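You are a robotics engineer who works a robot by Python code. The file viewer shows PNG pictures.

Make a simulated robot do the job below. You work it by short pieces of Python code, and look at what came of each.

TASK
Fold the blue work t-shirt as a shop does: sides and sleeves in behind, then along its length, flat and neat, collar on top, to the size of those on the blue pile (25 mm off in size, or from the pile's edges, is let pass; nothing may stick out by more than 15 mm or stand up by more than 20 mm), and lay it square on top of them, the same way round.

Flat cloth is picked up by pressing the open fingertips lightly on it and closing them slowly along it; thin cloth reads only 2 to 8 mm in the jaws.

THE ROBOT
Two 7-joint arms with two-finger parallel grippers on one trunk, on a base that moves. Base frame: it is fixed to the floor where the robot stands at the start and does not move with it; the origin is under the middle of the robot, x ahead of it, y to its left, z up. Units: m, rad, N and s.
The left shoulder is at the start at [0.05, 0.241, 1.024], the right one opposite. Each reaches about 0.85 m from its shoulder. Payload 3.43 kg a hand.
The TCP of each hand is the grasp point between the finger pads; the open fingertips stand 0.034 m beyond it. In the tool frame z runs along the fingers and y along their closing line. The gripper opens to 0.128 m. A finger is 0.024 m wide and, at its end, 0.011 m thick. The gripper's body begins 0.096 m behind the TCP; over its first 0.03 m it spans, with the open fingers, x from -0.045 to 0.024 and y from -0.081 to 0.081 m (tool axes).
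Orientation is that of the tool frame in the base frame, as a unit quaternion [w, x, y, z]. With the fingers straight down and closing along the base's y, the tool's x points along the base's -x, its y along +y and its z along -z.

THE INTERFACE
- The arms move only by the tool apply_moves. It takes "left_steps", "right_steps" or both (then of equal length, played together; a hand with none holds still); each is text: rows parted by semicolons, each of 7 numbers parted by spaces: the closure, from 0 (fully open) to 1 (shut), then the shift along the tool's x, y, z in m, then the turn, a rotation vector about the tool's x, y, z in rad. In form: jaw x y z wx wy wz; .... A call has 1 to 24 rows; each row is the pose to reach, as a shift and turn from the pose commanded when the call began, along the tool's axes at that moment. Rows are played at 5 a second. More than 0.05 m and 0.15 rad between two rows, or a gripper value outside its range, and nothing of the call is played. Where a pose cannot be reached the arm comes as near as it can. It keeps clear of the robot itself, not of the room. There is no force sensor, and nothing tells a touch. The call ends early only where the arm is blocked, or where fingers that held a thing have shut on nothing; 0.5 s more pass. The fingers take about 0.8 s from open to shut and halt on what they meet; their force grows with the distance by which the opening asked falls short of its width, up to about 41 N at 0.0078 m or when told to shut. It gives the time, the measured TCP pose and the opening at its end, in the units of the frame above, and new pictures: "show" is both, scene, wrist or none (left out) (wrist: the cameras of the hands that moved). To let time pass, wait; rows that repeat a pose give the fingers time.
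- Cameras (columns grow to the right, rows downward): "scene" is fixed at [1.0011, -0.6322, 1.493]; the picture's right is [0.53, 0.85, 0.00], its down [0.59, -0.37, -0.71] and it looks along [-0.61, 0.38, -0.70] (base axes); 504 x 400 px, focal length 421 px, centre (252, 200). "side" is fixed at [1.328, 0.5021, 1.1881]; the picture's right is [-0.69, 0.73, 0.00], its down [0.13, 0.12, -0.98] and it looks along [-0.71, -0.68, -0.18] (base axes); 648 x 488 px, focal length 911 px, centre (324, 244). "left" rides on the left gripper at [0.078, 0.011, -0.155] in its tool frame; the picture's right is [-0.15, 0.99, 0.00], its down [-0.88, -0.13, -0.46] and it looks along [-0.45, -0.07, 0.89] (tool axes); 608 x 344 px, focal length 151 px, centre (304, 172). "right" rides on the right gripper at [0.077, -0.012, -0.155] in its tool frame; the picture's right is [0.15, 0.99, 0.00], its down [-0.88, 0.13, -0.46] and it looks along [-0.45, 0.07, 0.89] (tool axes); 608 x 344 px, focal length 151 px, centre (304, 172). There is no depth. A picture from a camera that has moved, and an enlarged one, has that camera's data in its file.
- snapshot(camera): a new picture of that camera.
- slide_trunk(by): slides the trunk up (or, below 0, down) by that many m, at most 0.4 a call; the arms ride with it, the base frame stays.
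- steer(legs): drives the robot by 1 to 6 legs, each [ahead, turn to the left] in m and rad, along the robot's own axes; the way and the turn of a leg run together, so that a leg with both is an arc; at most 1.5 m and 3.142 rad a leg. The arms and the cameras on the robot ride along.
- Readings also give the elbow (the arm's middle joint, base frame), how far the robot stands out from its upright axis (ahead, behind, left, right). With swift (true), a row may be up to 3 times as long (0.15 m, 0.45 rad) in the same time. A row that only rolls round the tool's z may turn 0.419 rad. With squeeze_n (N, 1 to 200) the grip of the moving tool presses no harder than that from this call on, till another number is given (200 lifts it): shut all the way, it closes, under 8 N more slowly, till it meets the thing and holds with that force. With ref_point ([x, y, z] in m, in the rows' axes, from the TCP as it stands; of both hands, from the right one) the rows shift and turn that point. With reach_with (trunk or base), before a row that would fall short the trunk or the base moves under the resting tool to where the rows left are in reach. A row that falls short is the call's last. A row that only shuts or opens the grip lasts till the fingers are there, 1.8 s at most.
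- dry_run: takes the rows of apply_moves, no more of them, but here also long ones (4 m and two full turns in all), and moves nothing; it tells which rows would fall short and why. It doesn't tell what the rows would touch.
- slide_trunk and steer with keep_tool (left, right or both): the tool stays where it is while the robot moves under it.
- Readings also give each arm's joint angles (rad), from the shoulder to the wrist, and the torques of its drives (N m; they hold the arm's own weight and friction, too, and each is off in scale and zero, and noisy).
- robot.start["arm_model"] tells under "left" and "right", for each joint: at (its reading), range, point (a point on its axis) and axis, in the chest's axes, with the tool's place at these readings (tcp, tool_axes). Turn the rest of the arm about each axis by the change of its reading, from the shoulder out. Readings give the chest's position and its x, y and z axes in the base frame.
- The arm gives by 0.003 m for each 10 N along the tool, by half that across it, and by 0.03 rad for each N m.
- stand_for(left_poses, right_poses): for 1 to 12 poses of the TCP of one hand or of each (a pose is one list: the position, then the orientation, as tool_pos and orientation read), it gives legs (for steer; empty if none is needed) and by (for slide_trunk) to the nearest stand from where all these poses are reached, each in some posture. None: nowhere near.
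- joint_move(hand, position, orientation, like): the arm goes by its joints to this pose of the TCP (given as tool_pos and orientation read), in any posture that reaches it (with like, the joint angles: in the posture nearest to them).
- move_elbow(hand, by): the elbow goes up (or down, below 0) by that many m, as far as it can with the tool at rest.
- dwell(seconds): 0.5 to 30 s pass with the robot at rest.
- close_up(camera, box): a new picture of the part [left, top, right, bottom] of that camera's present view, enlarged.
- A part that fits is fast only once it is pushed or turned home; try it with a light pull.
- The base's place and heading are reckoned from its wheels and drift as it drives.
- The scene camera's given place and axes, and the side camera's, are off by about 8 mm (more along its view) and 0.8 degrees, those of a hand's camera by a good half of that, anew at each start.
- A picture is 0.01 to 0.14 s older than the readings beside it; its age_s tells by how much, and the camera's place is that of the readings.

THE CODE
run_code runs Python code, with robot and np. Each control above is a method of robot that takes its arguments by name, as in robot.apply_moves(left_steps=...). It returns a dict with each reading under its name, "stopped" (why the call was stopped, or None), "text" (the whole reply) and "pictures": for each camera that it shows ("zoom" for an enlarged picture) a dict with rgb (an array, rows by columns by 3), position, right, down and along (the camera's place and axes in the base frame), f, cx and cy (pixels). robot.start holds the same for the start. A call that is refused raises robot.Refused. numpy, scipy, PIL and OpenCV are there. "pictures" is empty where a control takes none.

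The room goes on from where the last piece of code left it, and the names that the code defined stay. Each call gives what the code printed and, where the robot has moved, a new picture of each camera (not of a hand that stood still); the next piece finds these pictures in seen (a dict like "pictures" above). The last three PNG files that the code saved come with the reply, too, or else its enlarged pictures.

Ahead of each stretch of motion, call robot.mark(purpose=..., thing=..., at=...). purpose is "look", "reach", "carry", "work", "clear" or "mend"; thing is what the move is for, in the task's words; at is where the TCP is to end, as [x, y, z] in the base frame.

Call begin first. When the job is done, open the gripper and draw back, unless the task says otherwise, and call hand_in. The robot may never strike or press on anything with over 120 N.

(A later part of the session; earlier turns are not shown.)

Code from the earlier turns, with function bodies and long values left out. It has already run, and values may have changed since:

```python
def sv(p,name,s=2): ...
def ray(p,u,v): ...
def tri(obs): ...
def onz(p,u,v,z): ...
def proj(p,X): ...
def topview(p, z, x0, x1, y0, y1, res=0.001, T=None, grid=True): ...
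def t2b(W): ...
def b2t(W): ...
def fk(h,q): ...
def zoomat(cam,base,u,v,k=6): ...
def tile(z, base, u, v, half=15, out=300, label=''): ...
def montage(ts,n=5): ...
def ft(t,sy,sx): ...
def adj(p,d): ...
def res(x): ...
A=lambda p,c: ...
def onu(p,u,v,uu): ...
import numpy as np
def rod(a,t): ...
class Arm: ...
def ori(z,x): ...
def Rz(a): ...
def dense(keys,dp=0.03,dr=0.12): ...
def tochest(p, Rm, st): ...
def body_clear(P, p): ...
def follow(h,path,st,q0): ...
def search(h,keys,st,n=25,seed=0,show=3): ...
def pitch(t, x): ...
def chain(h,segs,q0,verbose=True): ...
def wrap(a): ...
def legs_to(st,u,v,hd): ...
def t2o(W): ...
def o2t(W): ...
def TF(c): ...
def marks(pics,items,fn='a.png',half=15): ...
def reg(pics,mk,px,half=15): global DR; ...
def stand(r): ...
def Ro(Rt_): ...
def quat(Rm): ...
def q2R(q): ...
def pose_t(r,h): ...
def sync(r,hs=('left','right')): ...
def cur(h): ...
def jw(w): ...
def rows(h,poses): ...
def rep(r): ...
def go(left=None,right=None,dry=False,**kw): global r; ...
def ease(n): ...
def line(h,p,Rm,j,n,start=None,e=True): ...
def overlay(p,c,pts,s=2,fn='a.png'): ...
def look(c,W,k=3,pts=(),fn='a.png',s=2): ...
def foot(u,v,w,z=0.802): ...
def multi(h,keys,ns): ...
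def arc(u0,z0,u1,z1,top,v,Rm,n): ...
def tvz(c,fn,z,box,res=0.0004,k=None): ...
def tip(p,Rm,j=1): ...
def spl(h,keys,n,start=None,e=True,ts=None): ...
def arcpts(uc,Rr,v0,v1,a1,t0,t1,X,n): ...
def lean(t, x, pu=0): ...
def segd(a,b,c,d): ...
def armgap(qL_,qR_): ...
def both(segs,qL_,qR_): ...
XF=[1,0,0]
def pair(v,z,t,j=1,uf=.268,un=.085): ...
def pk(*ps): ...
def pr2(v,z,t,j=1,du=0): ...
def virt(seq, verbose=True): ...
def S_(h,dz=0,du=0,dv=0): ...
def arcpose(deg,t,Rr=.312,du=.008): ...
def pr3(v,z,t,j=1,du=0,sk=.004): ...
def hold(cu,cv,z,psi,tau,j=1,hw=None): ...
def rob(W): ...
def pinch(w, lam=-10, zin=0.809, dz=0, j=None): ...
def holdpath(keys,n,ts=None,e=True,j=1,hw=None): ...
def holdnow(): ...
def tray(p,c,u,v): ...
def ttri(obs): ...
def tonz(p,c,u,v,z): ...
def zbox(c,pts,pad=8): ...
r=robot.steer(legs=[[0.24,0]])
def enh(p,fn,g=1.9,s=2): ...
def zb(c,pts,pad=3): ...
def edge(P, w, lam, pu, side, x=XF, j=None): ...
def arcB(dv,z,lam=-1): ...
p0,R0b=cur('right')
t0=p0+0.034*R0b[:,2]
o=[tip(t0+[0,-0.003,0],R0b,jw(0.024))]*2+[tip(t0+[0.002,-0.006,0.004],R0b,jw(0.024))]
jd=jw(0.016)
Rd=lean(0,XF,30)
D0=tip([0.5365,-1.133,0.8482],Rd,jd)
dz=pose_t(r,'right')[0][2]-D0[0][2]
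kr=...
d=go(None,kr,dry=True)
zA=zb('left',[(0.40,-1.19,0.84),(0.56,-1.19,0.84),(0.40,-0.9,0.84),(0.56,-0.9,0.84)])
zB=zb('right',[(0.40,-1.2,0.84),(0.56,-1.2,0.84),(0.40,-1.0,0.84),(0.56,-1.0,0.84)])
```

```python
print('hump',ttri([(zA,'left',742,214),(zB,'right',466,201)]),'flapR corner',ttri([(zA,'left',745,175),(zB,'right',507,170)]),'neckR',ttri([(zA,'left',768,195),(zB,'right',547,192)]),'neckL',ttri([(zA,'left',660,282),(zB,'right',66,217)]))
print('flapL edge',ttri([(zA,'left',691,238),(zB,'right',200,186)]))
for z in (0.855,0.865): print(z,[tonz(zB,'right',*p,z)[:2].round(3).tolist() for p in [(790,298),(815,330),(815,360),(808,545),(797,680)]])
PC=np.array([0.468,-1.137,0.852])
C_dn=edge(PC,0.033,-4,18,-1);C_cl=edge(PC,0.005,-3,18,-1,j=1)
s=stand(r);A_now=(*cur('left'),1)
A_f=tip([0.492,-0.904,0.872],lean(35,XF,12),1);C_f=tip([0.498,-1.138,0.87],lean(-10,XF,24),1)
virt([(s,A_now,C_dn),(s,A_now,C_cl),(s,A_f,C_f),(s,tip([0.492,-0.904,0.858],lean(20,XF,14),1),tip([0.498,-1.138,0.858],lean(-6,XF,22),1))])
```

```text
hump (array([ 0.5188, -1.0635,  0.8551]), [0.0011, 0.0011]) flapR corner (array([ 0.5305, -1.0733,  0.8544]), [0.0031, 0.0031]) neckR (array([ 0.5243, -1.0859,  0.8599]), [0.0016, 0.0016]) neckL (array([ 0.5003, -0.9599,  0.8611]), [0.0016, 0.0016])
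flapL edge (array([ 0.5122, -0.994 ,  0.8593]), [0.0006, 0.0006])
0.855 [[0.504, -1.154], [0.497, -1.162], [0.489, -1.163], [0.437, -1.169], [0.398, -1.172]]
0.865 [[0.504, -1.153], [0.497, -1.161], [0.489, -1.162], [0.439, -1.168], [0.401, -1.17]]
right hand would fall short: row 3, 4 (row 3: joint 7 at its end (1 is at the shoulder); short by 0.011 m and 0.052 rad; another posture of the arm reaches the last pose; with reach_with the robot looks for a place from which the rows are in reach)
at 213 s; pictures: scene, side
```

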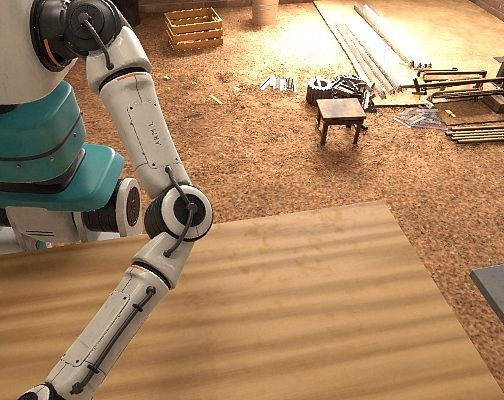

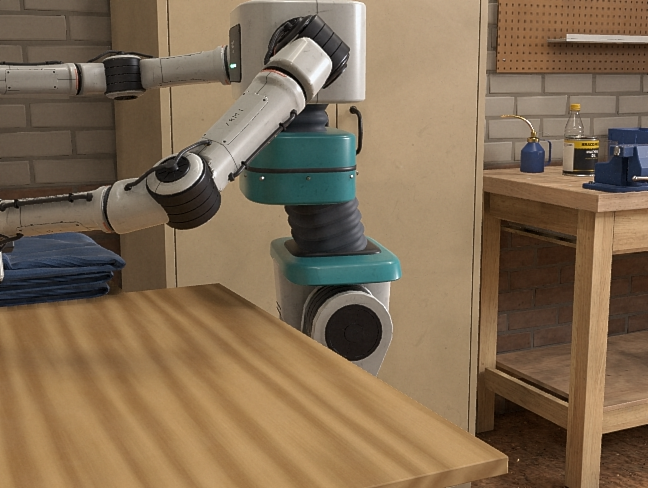

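```python
Yw=Rz(np.radians(-3))
def edgeY(P,w,lam,pu,side,j=None):
    Rm=Yw@lean(lam,XF,pu);yc=Yw@np.array([0,np.cos(np.radians(lam)),-np.sin(np.radians(lam))])
    return tip(np.array(P,float)+side*w/2*yc,Rm,jw(w) if j is None else j)
A_ret=tip([0.468,-0.905,0.868],lean(45,XF,6),1)
C_hov=edgeY([0.474,-1.108,0.888],0.06,-1,19,-1)
s=stand(r)
print(virt([(s,A_ret,C_hov),(s,A_ret,edgeY([0.472,-1.136,0.853],0.036,-3,19,-1)),(s,A_ret,edgeY([0.472,-1.136,0.853],0.005,-3,19,-1)),(s,tip([0.492,-0.904,0.87],lean(35,XF,12),1),tip([0.498,-1.148,0.868],Yw@lean(-4,XF,24),1))],verbose=False))
kl=spl('left',[A_ret],8);kr=spl('right',[C_hov],8)
d=go(kl,kr,dry=True)
if 'every row' in d['text']:
    robot.mark(purpose='mend',thing='blue work t-shirt, top half',at=[float(x) for x in t2o(kl[-1][0])])
    go(kl,kr,show='wrist')
zA=zb('left',[(0.40,-1.19,0.84),(0.56,-1.19,0.84),(0.40,-0.88,0.84),(0.56,-0.88,0.84)]);enh(zA,'a.png',1.7)
zB=zb('right',[(0.40,-1.2,0.84),(0.56,-1.2,0.84),(0.40,-1.0,0.84),(0.56,-1.0,0.84)]);enh(zB,'b.png',2.0)
tvz('right','c.png',0.857,(0.36,0.58,-1.21,-0.84),res=0.0003)
```

```text
every row is in reach
every row is in reach
stopped: None t 215.0 stand [-0.153 -0.782 -0.262  1.222]
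  left [ 0.4641 -0.8813  0.8922] off [-0.3873 -0.2223  0.2901] ang 0.006 w 0.0039 q [ 1.06  0.5  -1.21  1.17  1.65 -0.85 -2.46] tq [15.74, 1.04, 4.89, 1.25, 0.38, 0.59, -0.03]
  right [ 0.4615 -1.1383  0.9187] off [ 0.1843 -0.3299 -0.9192] ang 0.005 w 0.0612 q [ 1.38  0.37 -1.46  0.89  1.32 -1.17 -2.82] tq [18.39, -0.2, 4.92, 0.91, -0.09, 0.37, -0.05]
at 215 s; pictures: scene, right, left, side, a.png, b.png, c.png
```

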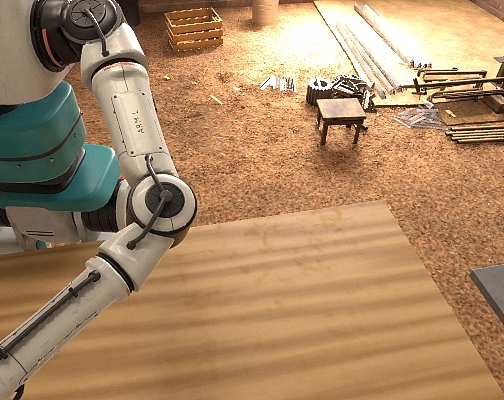

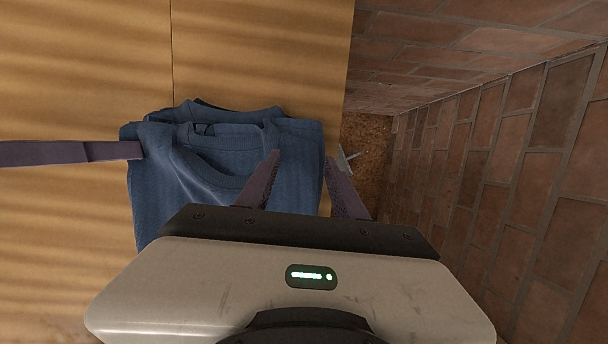

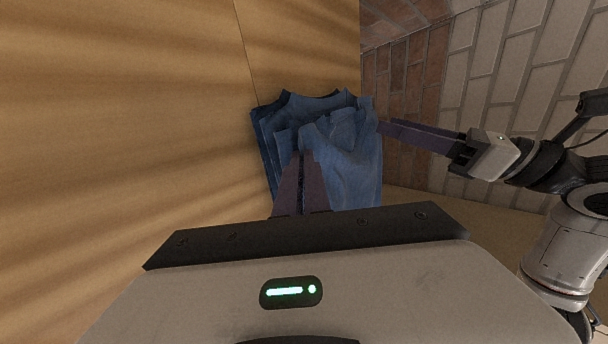

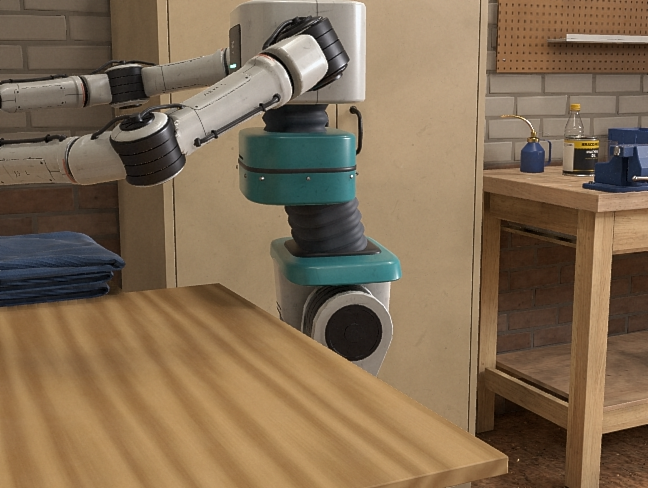

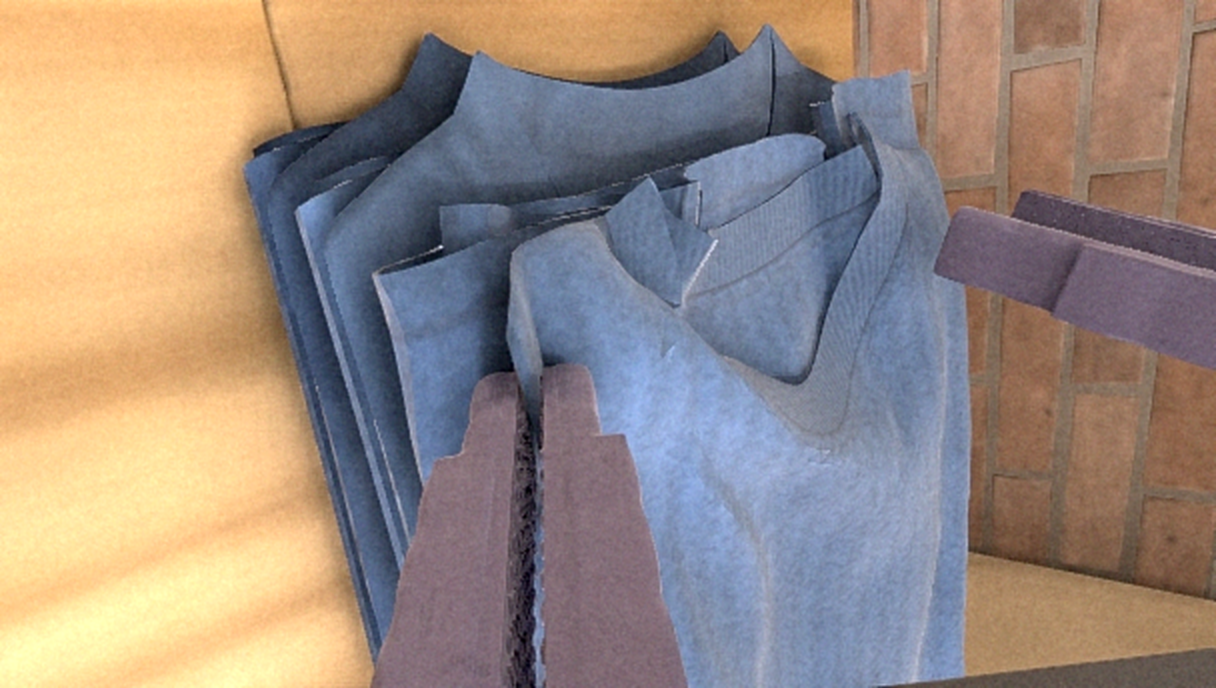

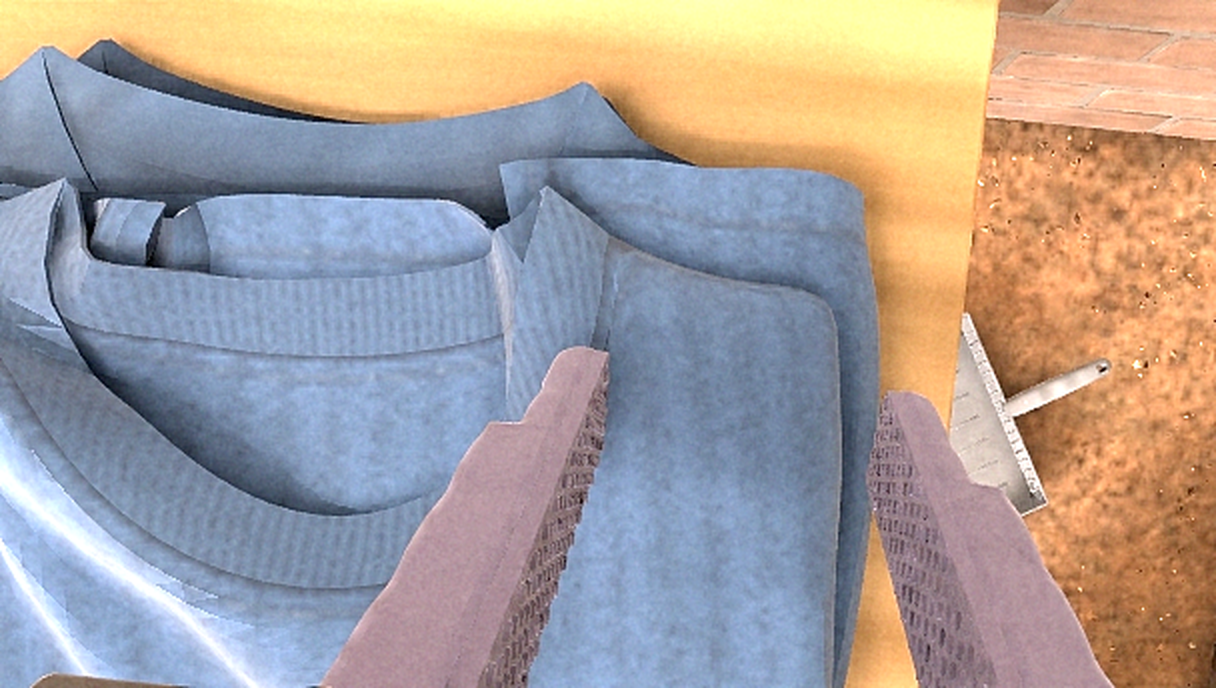

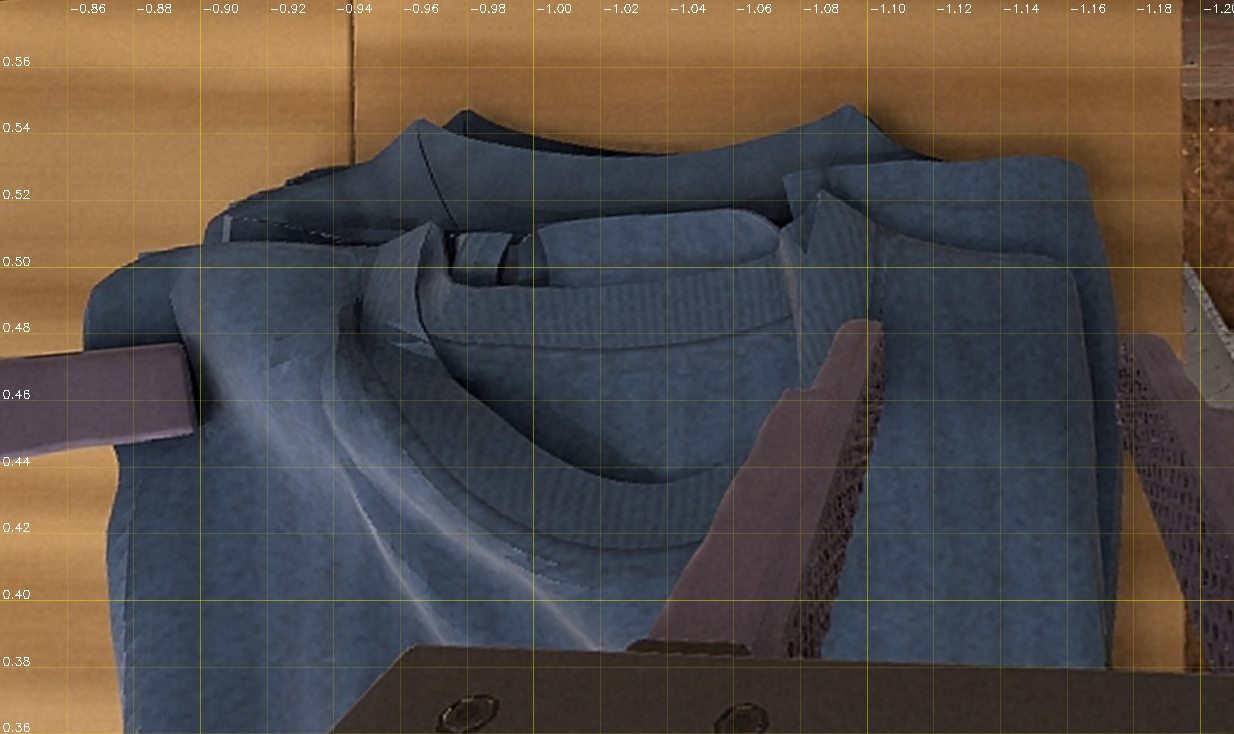

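```python
zc=0.8542
def cpose(w,z=zc,lam=-1):  # outer pad face fixed
    return edgeY([0.473+ (w-0.061)*0.052,-1.171+w,z],w,lam,19,-1)
robot.mark(purpose='mend',thing='blue work t-shirt, right edge of the top half',at=[float(x) for x in t2o(cpose(0.036)[0])])
kr=spl('right',[cpose(0.061)],5)
go(None,kr);dz=pose_t(r,'right')[0][2]-kr[-1][0][2];print('deflection',dz)
if dz<0.006:
    z1_=zc+max(0,dz-0.0008)
    go(None,[cpose(w,z1_) for w in (0.057,0.053,0.049,0.045,0.041,0.0365,0.0365)],show='wrist')
zA=zb('left',[(0.40,-1.19,0.84),(0.56,-1.19,0.84),(0.40,-0.88,0.84),(0.56,-0.88,0.84)]);enh(zA,'a.png',1.7)
zB=zb('right',[(0.42,-1.2,0.84),(0.55,-1.2,0.84),(0.42,-1.04,0.84),(0.55,-1.04,0.84)]);enh(zB,'b.png',2.0)
tvz('right','c.png',0.857,(0.40,0.58,-1.21,-0.84),res=0.0003)
```

```text
stopped: None t 216.3 stand [-0.154 -0.782 -0.262  1.222]
  left [ 0.464  -0.881   0.8924] off [-0.4959  0.0574  0.4901] ang 0.006 w 0.0039 q [ 1.06  0.5  -1.21  1.17  1.65 -0.85 -2.46] tq [16.38, 0.1, 5.13, 1.14, 0.31, 0.6, -0.04]
  right [ 0.4611 -1.1406  0.8873] off [ 0.8161 -0.1294  1.4896] ang 0.007 w 0.061 q [ 1.33  0.35 -1.46  0.84  1.3  -1.11 -2.84] tq [15.9, 0.11, 4.11, 1.17, -0.08, 0.26, -0.07]
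deflection 0.0014895630659591541
stopped: None t 218.1 stand [-0.154 -0.782 -0.262  1.222]
  left [ 0.464  -0.8812  0.8923] off [-0.4235 -0.1291  0.3901] ang 0.006 w 0.0039 q [ 1.06  0.5  -1.21  1.17  1.65 -0.85 -2.46] tq [16.11, 0.51, 4.82, 0.51, 0.24, 0.55, -0.08]
  right [ 0.4599 -1.152   0.8878] off [0.2022 0.7123 1.0862] ang 0.005 w 0.0353 q [ 1.33  0.36 -1.44  0.82  1.31 -1.12 -2.88] tq [15.94, 2.18, 3.31, 0.63, -0.6, 0.0, 0.0]
at 218 s; pictures: scene, right, side, a.png, b.png, c.png
```

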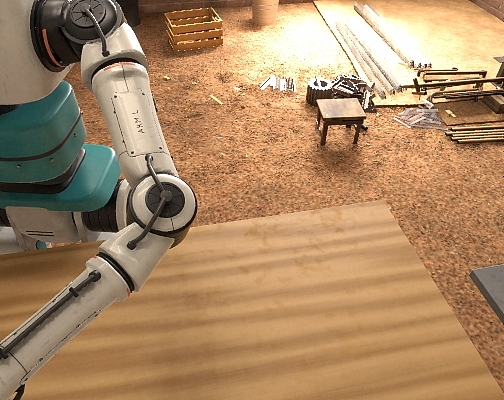

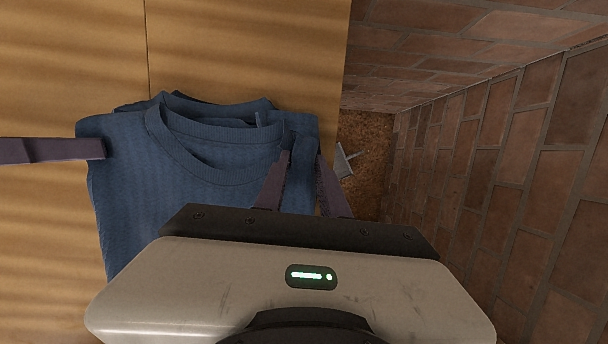

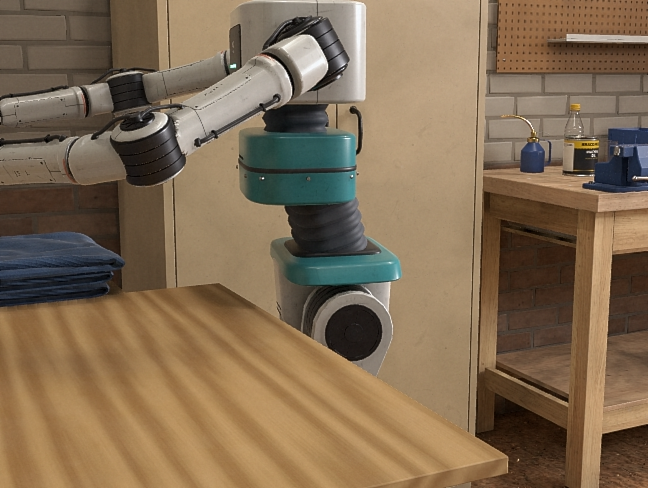

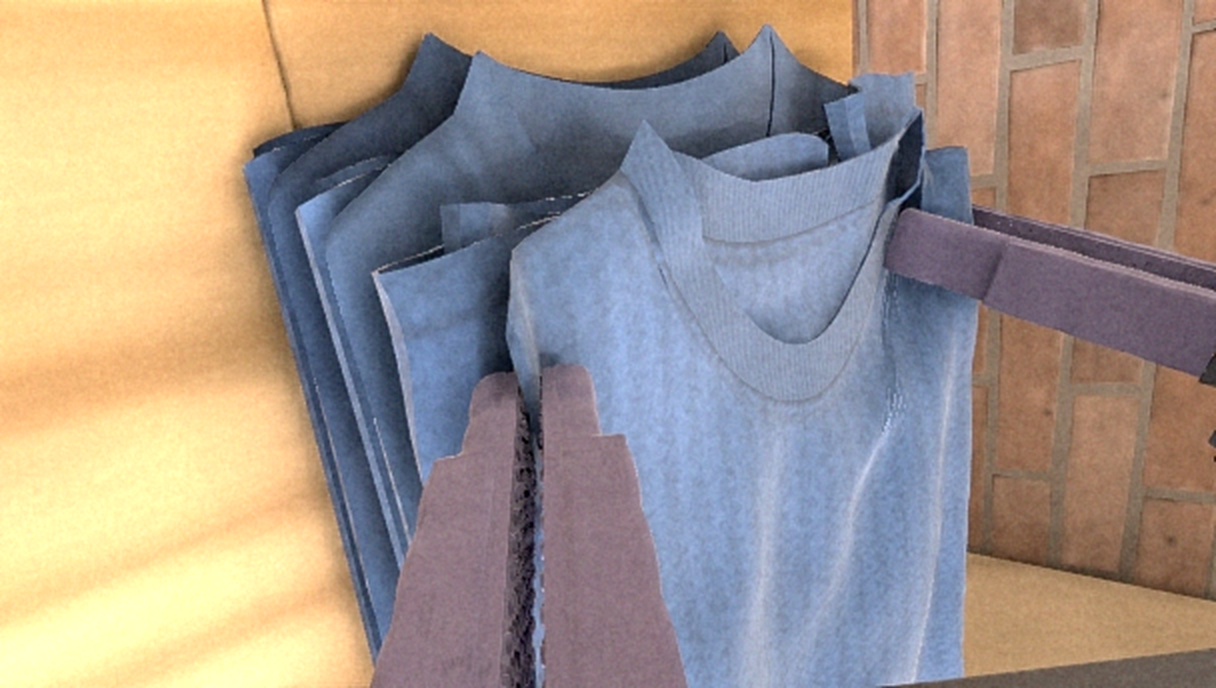

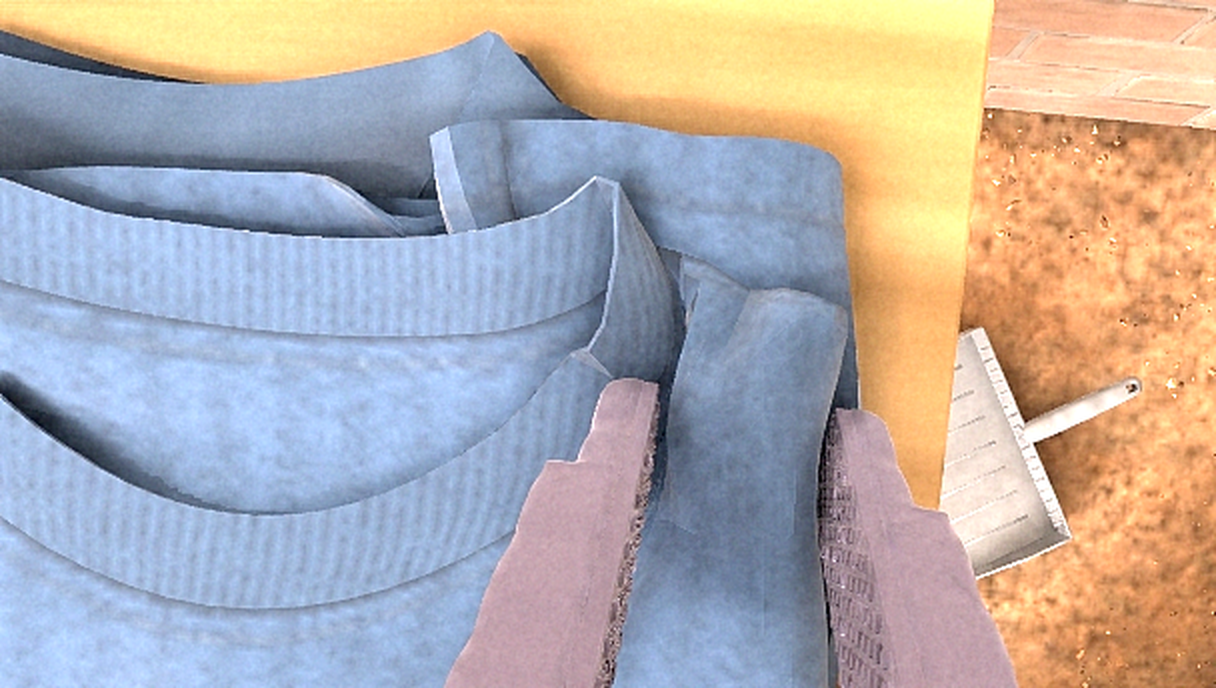

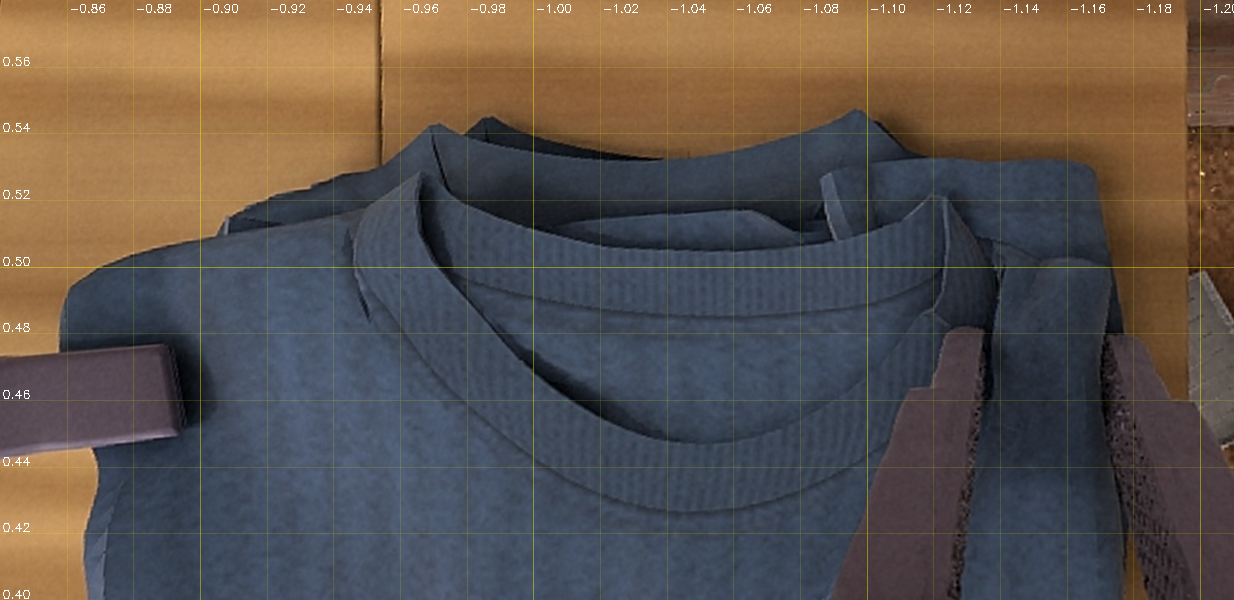

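```python
PC=np.array([0.4717,-1.1345,z1_])
kr=[edgeY(PC,w,lam,19,-1) for w,lam in [(0.032,-2),(0.028,-2.5),(0.024,-2.5),(0.020,-2.5),(0.016,-2.5),(0.012,-2.5)]]+[edgeY(PC+[0,0,0.0015],0.006,-2.5,19,-1,j=1)]*3
robot.mark(purpose='mend',thing='blue work t-shirt, right edge of the top half',at=[float(x) for x in t2o(kr[-1][0])])
go(None,kr,show='wrist')
zA=zb('left',[(0.40,-1.19,0.84),(0.56,-1.19,0.84),(0.40,-0.88,0.84),(0.56,-0.88,0.84)]);enh(zA,'a.png',1.7)
zB=zb('right',[(0.42,-1.2,0.84),(0.55,-1.2,0.84),(0.42,-1.04,0.84),(0.55,-1.04,0.84)]);enh(zB,'b.png',2.0)
tvz('right','c.png',0.857,(0.40,0.58,-1.21,-0.84),res=0.0003)
```

```text
stopped: None t 220.1 stand [-0.154 -0.782 -0.262  1.222]
  left [ 0.4639 -0.8814  0.8923] off [-0.5737 -0.2947  0.3901] ang 0.006 w 0.0039 q [ 1.06  0.5  -1.21  1.17  1.65 -0.85 -2.46] tq [16.15, 0.79, 4.73, 0.93, 0.26, 0.52, 0.07]
  right [ 0.4599 -1.1405  0.889 ] off [-0.4854 -2.1821  0.6243] ang 0.005 w 0.0064 q [ 1.32  0.36 -1.44  0.84  1.31 -1.12 -2.85] tq [16.05, -0.53, 4.2, 1.52, 0.24, 0.17, -0.05]
at 220 s; pictures: scene, right, side, a.png, b.png, c.png
```

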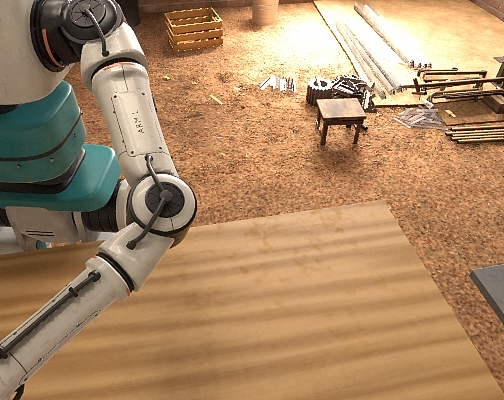

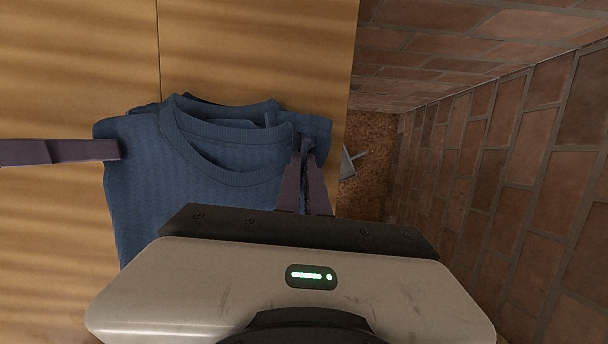

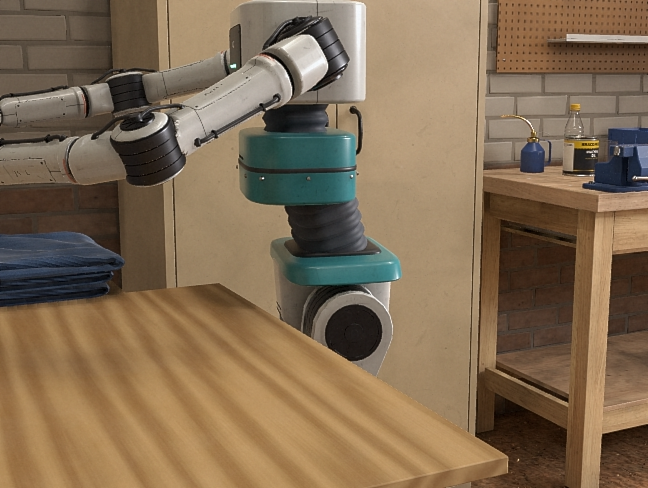

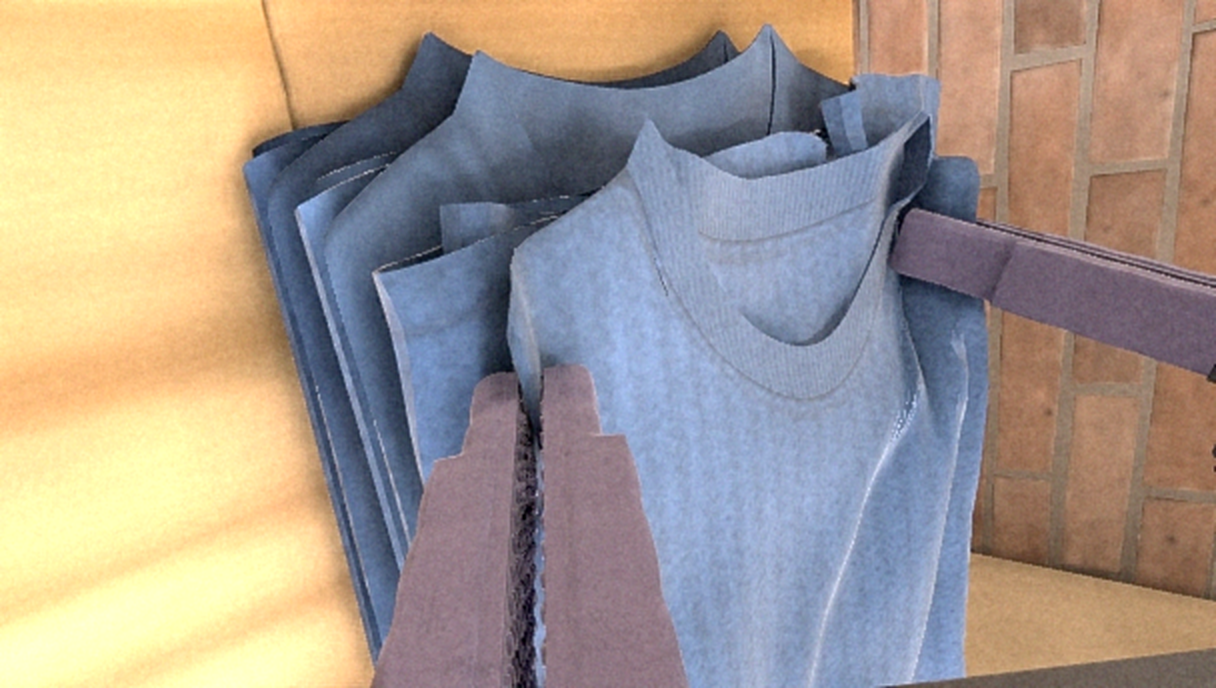

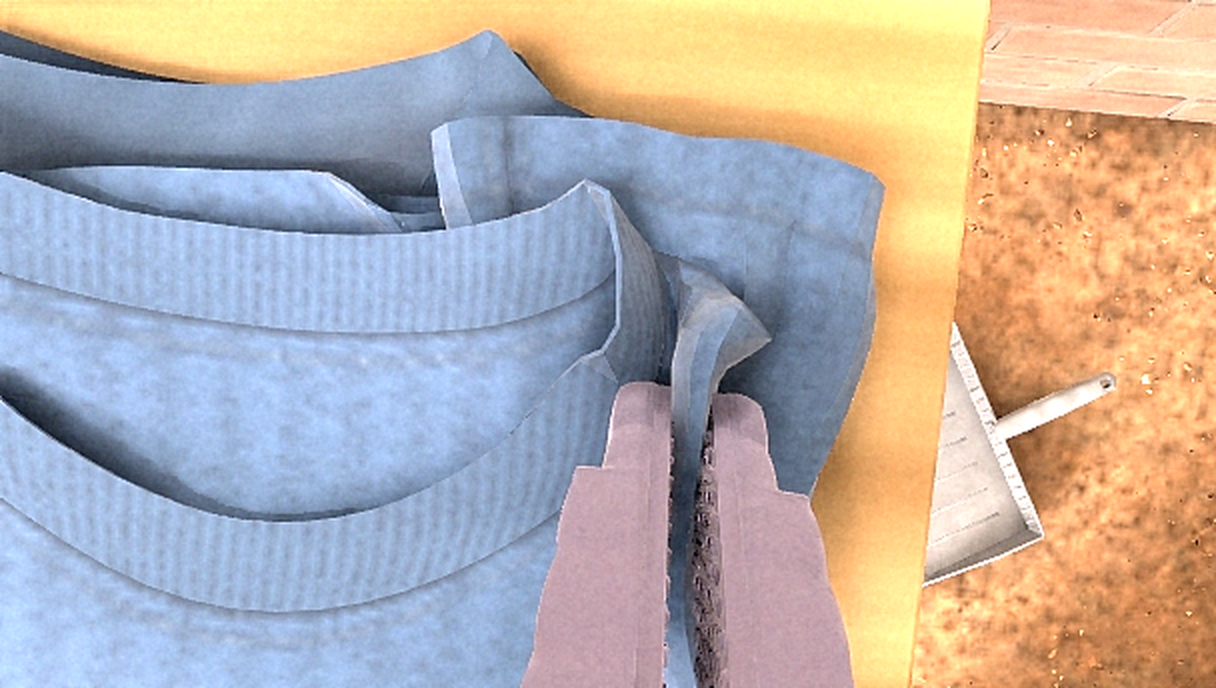

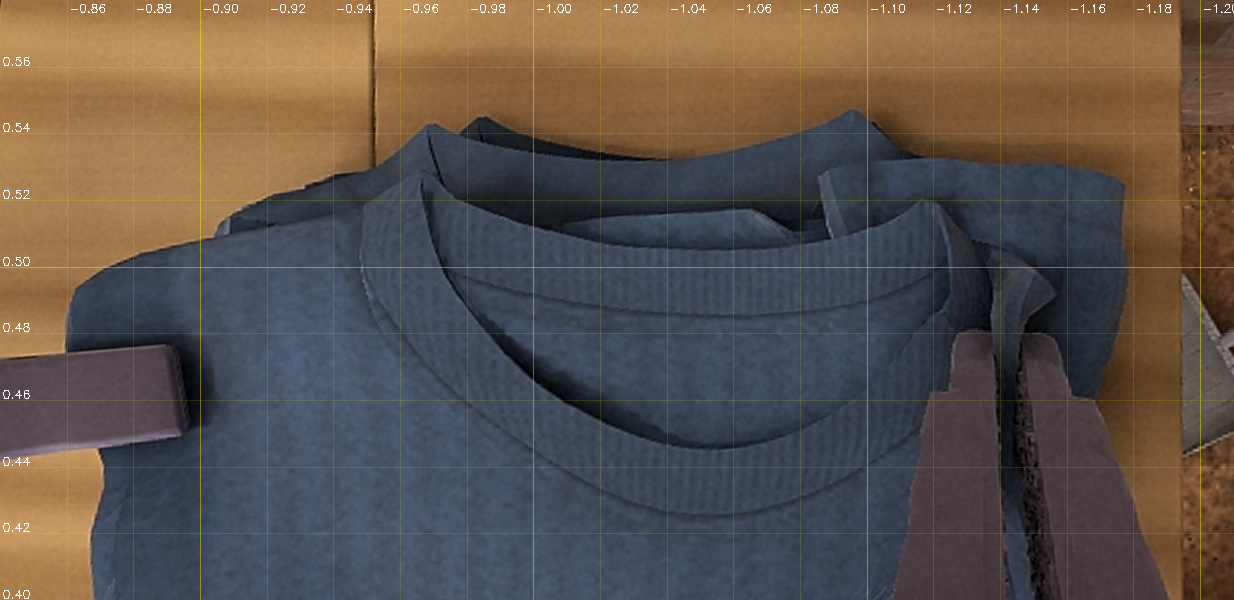

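```python
A_f=tip([0.492,-0.9025,0.869],lean(40,XF,10),1);C_up=tip([0.478,-1.139,0.866],Yw@lean(-3,XF,20),1);C_f=tip([0.502,-1.1365,0.868],Yw@lean(-4,XF,24),1)
A_m=tip([0.471,-0.9045,0.870],lean(44,XF,7),1)
kl=spl('left',[A_m,A_f],8,ts=[0,.3,1]);kr=spl('right',[C_up,C_f],8,ts=[0,.3,1])
d=go(kl,kr,dry=True)
if 'every row' in d['text']:
    robot.mark(purpose='mend',thing='blue work t-shirt, top half, onto the pile edges',at=[float(x) for x in t2o(kl[-1][0])])
    go(kl,kr,show='wrist')
zA=zb('left',[(0.40,-1.19,0.84),(0.58,-1.19,0.84),(0.40,-0.88,0.84),(0.58,-0.88,0.84)]);enh(zA,'a.png',1.7)
zC=robot.close_up(camera='side',box=[0,200,180,335])['pictures']['zoom'];sv(zC,'b.png',2)
zB=tvz('right','c.png',0.857,(0.40,0.60,-1.21,-0.84),res=0.0003)
```

```text
every row is in reach
stopped: None t 222.0 stand [-0.153 -0.782 -0.262  1.222]
  left [ 0.4856 -0.8812  0.8947] off [-0.513  -0.2343  0.0502] ang 0.006 w 0.0039 q [ 1.12  0.46 -1.25  1.12  1.54 -0.85 -2.36] tq [16.69, 0.39, 4.39, 0.83, 0.15, 0.53, -0.06]
  right [ 0.4879 -1.138   0.8988] off [-0.1542 -0.0501 -0.1849] ang 0.007 w 0.0062 q [ 1.32  0.31 -1.4   0.74  1.31 -1.04 -2.91] tq [19.32, 0.34, 4.32, 1.63, -0.32, 0.75, 0.06]
at 223 s; pictures: scene, right, left, side, a.png, b.png, c.png
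```

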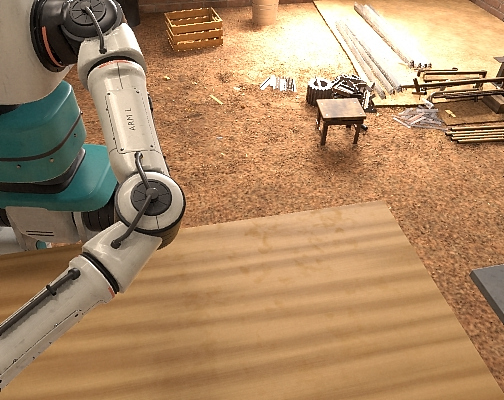

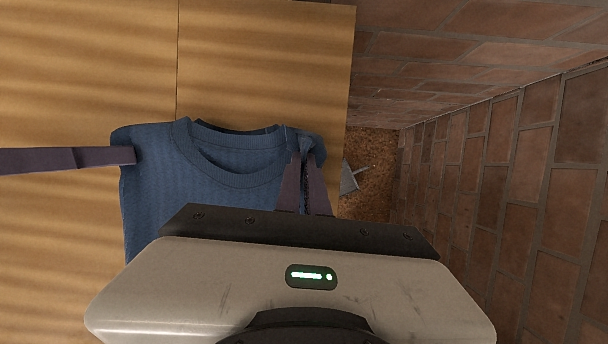

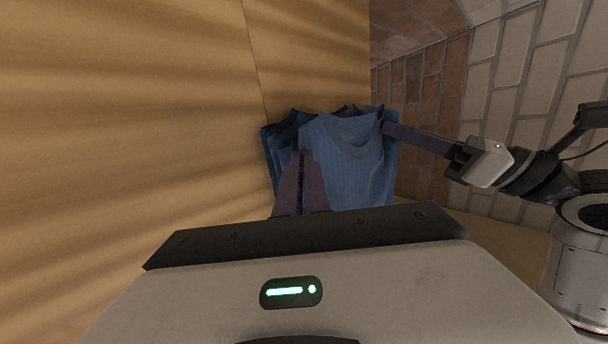

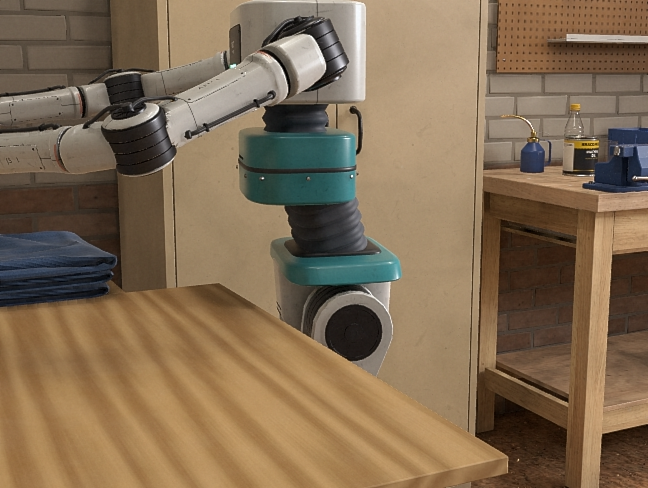

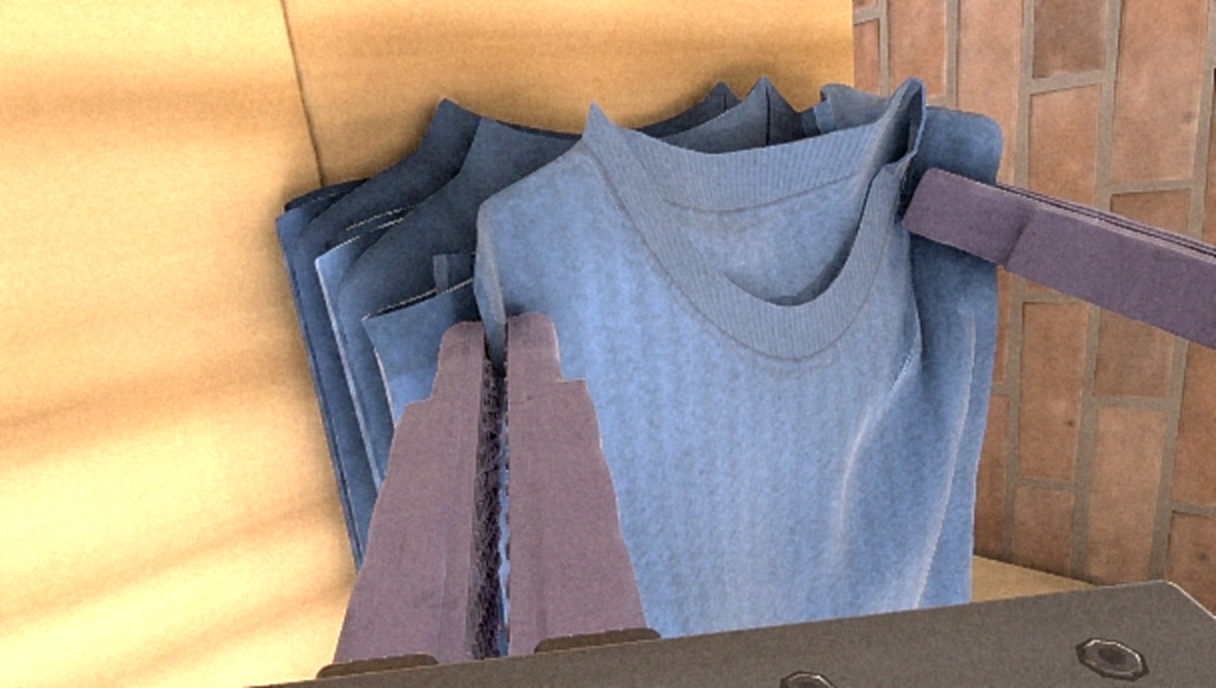

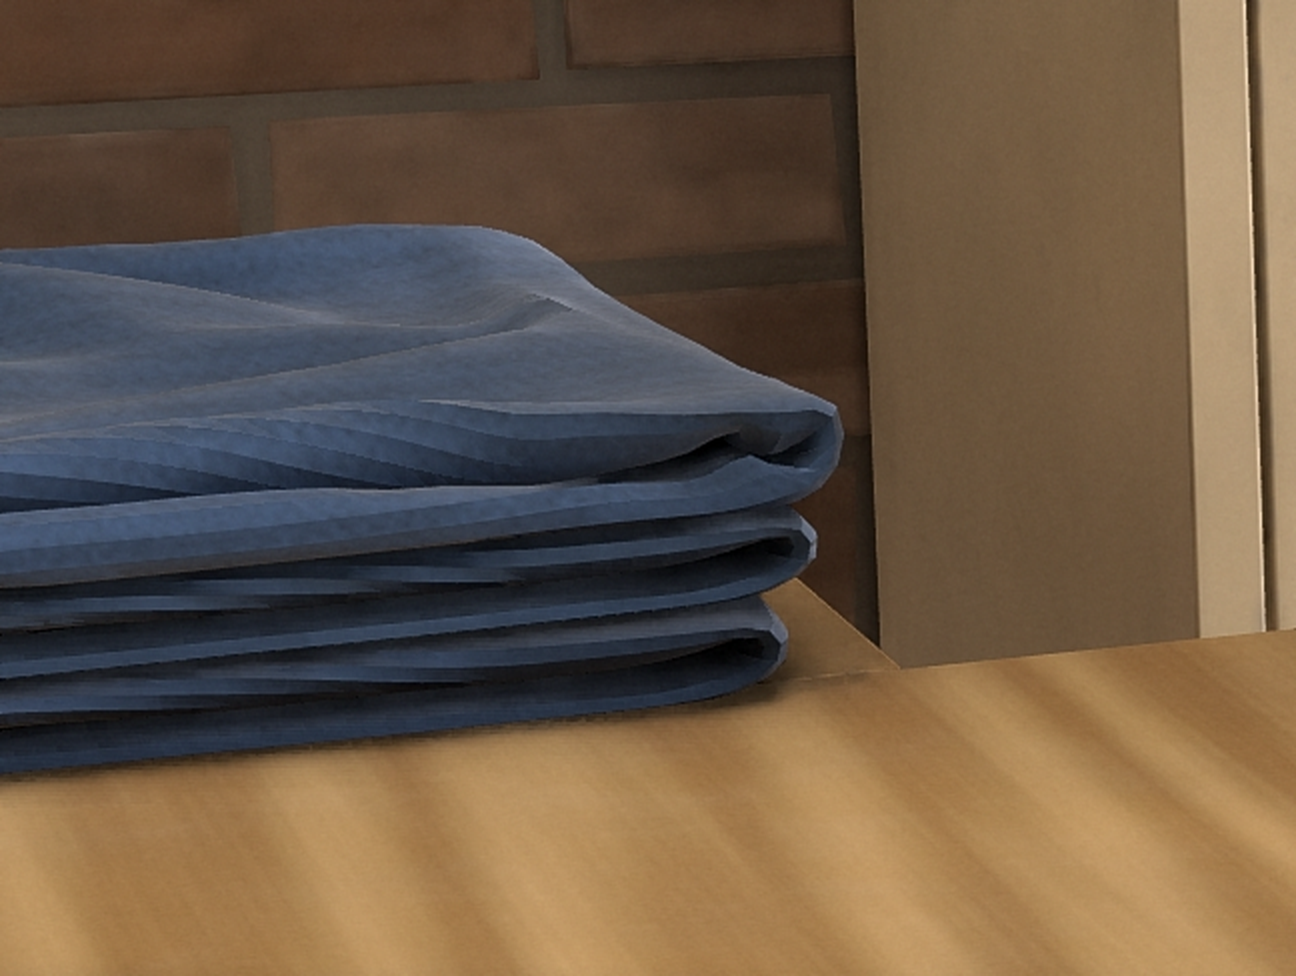

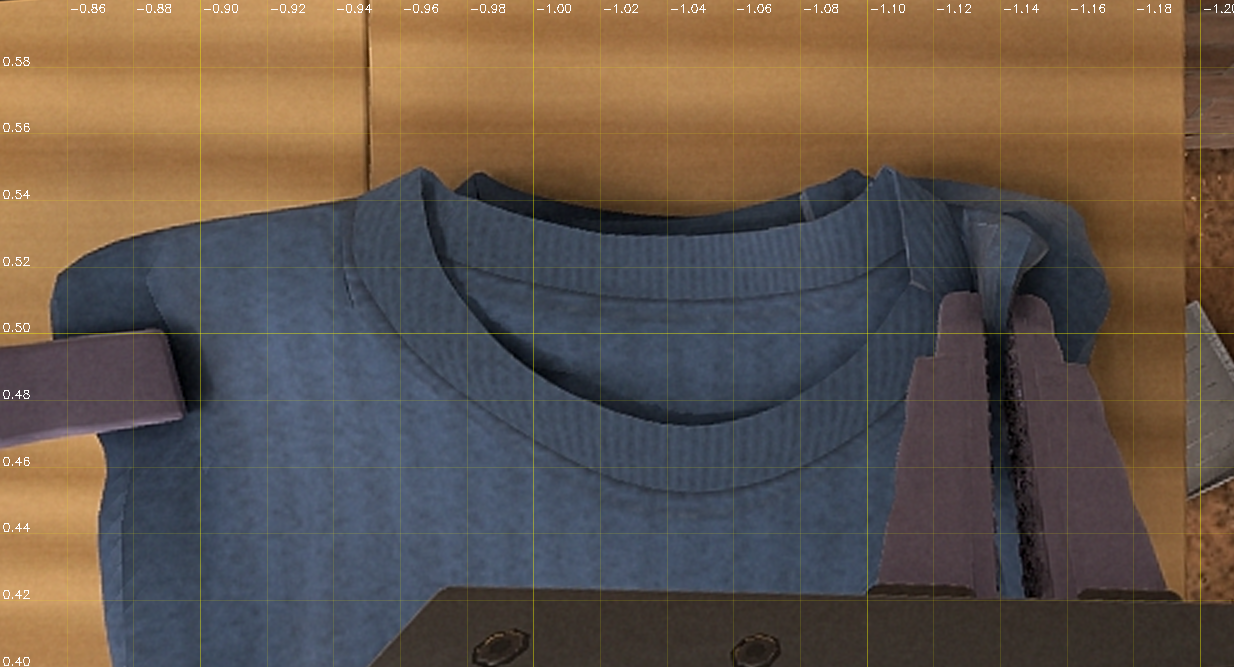

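```python
zB=zb('right',[(0.46,-1.19,0.85),(0.56,-1.19,0.85),(0.46,-1.08,0.85),(0.56,-1.08,0.85)]);enh(zB,'b.png',2.2)
zA2=zb('left',[(0.46,-1.19,0.84),(0.57,-1.19,0.84),(0.46,-1.05,0.89),(0.57,-1.05,0.84)]);enh(zA2,'a.png',2.0)
zB3=zb('right',[(0.46,-1.19,0.85),(0.57,-1.19,0.85),(0.46,-0.87,0.85),(0.57,-0.87,0.85)]);enh(zB3,'c.png',2.0)
print('hem L corner',tonz(zA,'left',363,320,0.849))
```

```text
hem L corner [ 0.5088 -0.8762  0.849 ]
at 223 s; pictures: b.png, a.png, c.png
```

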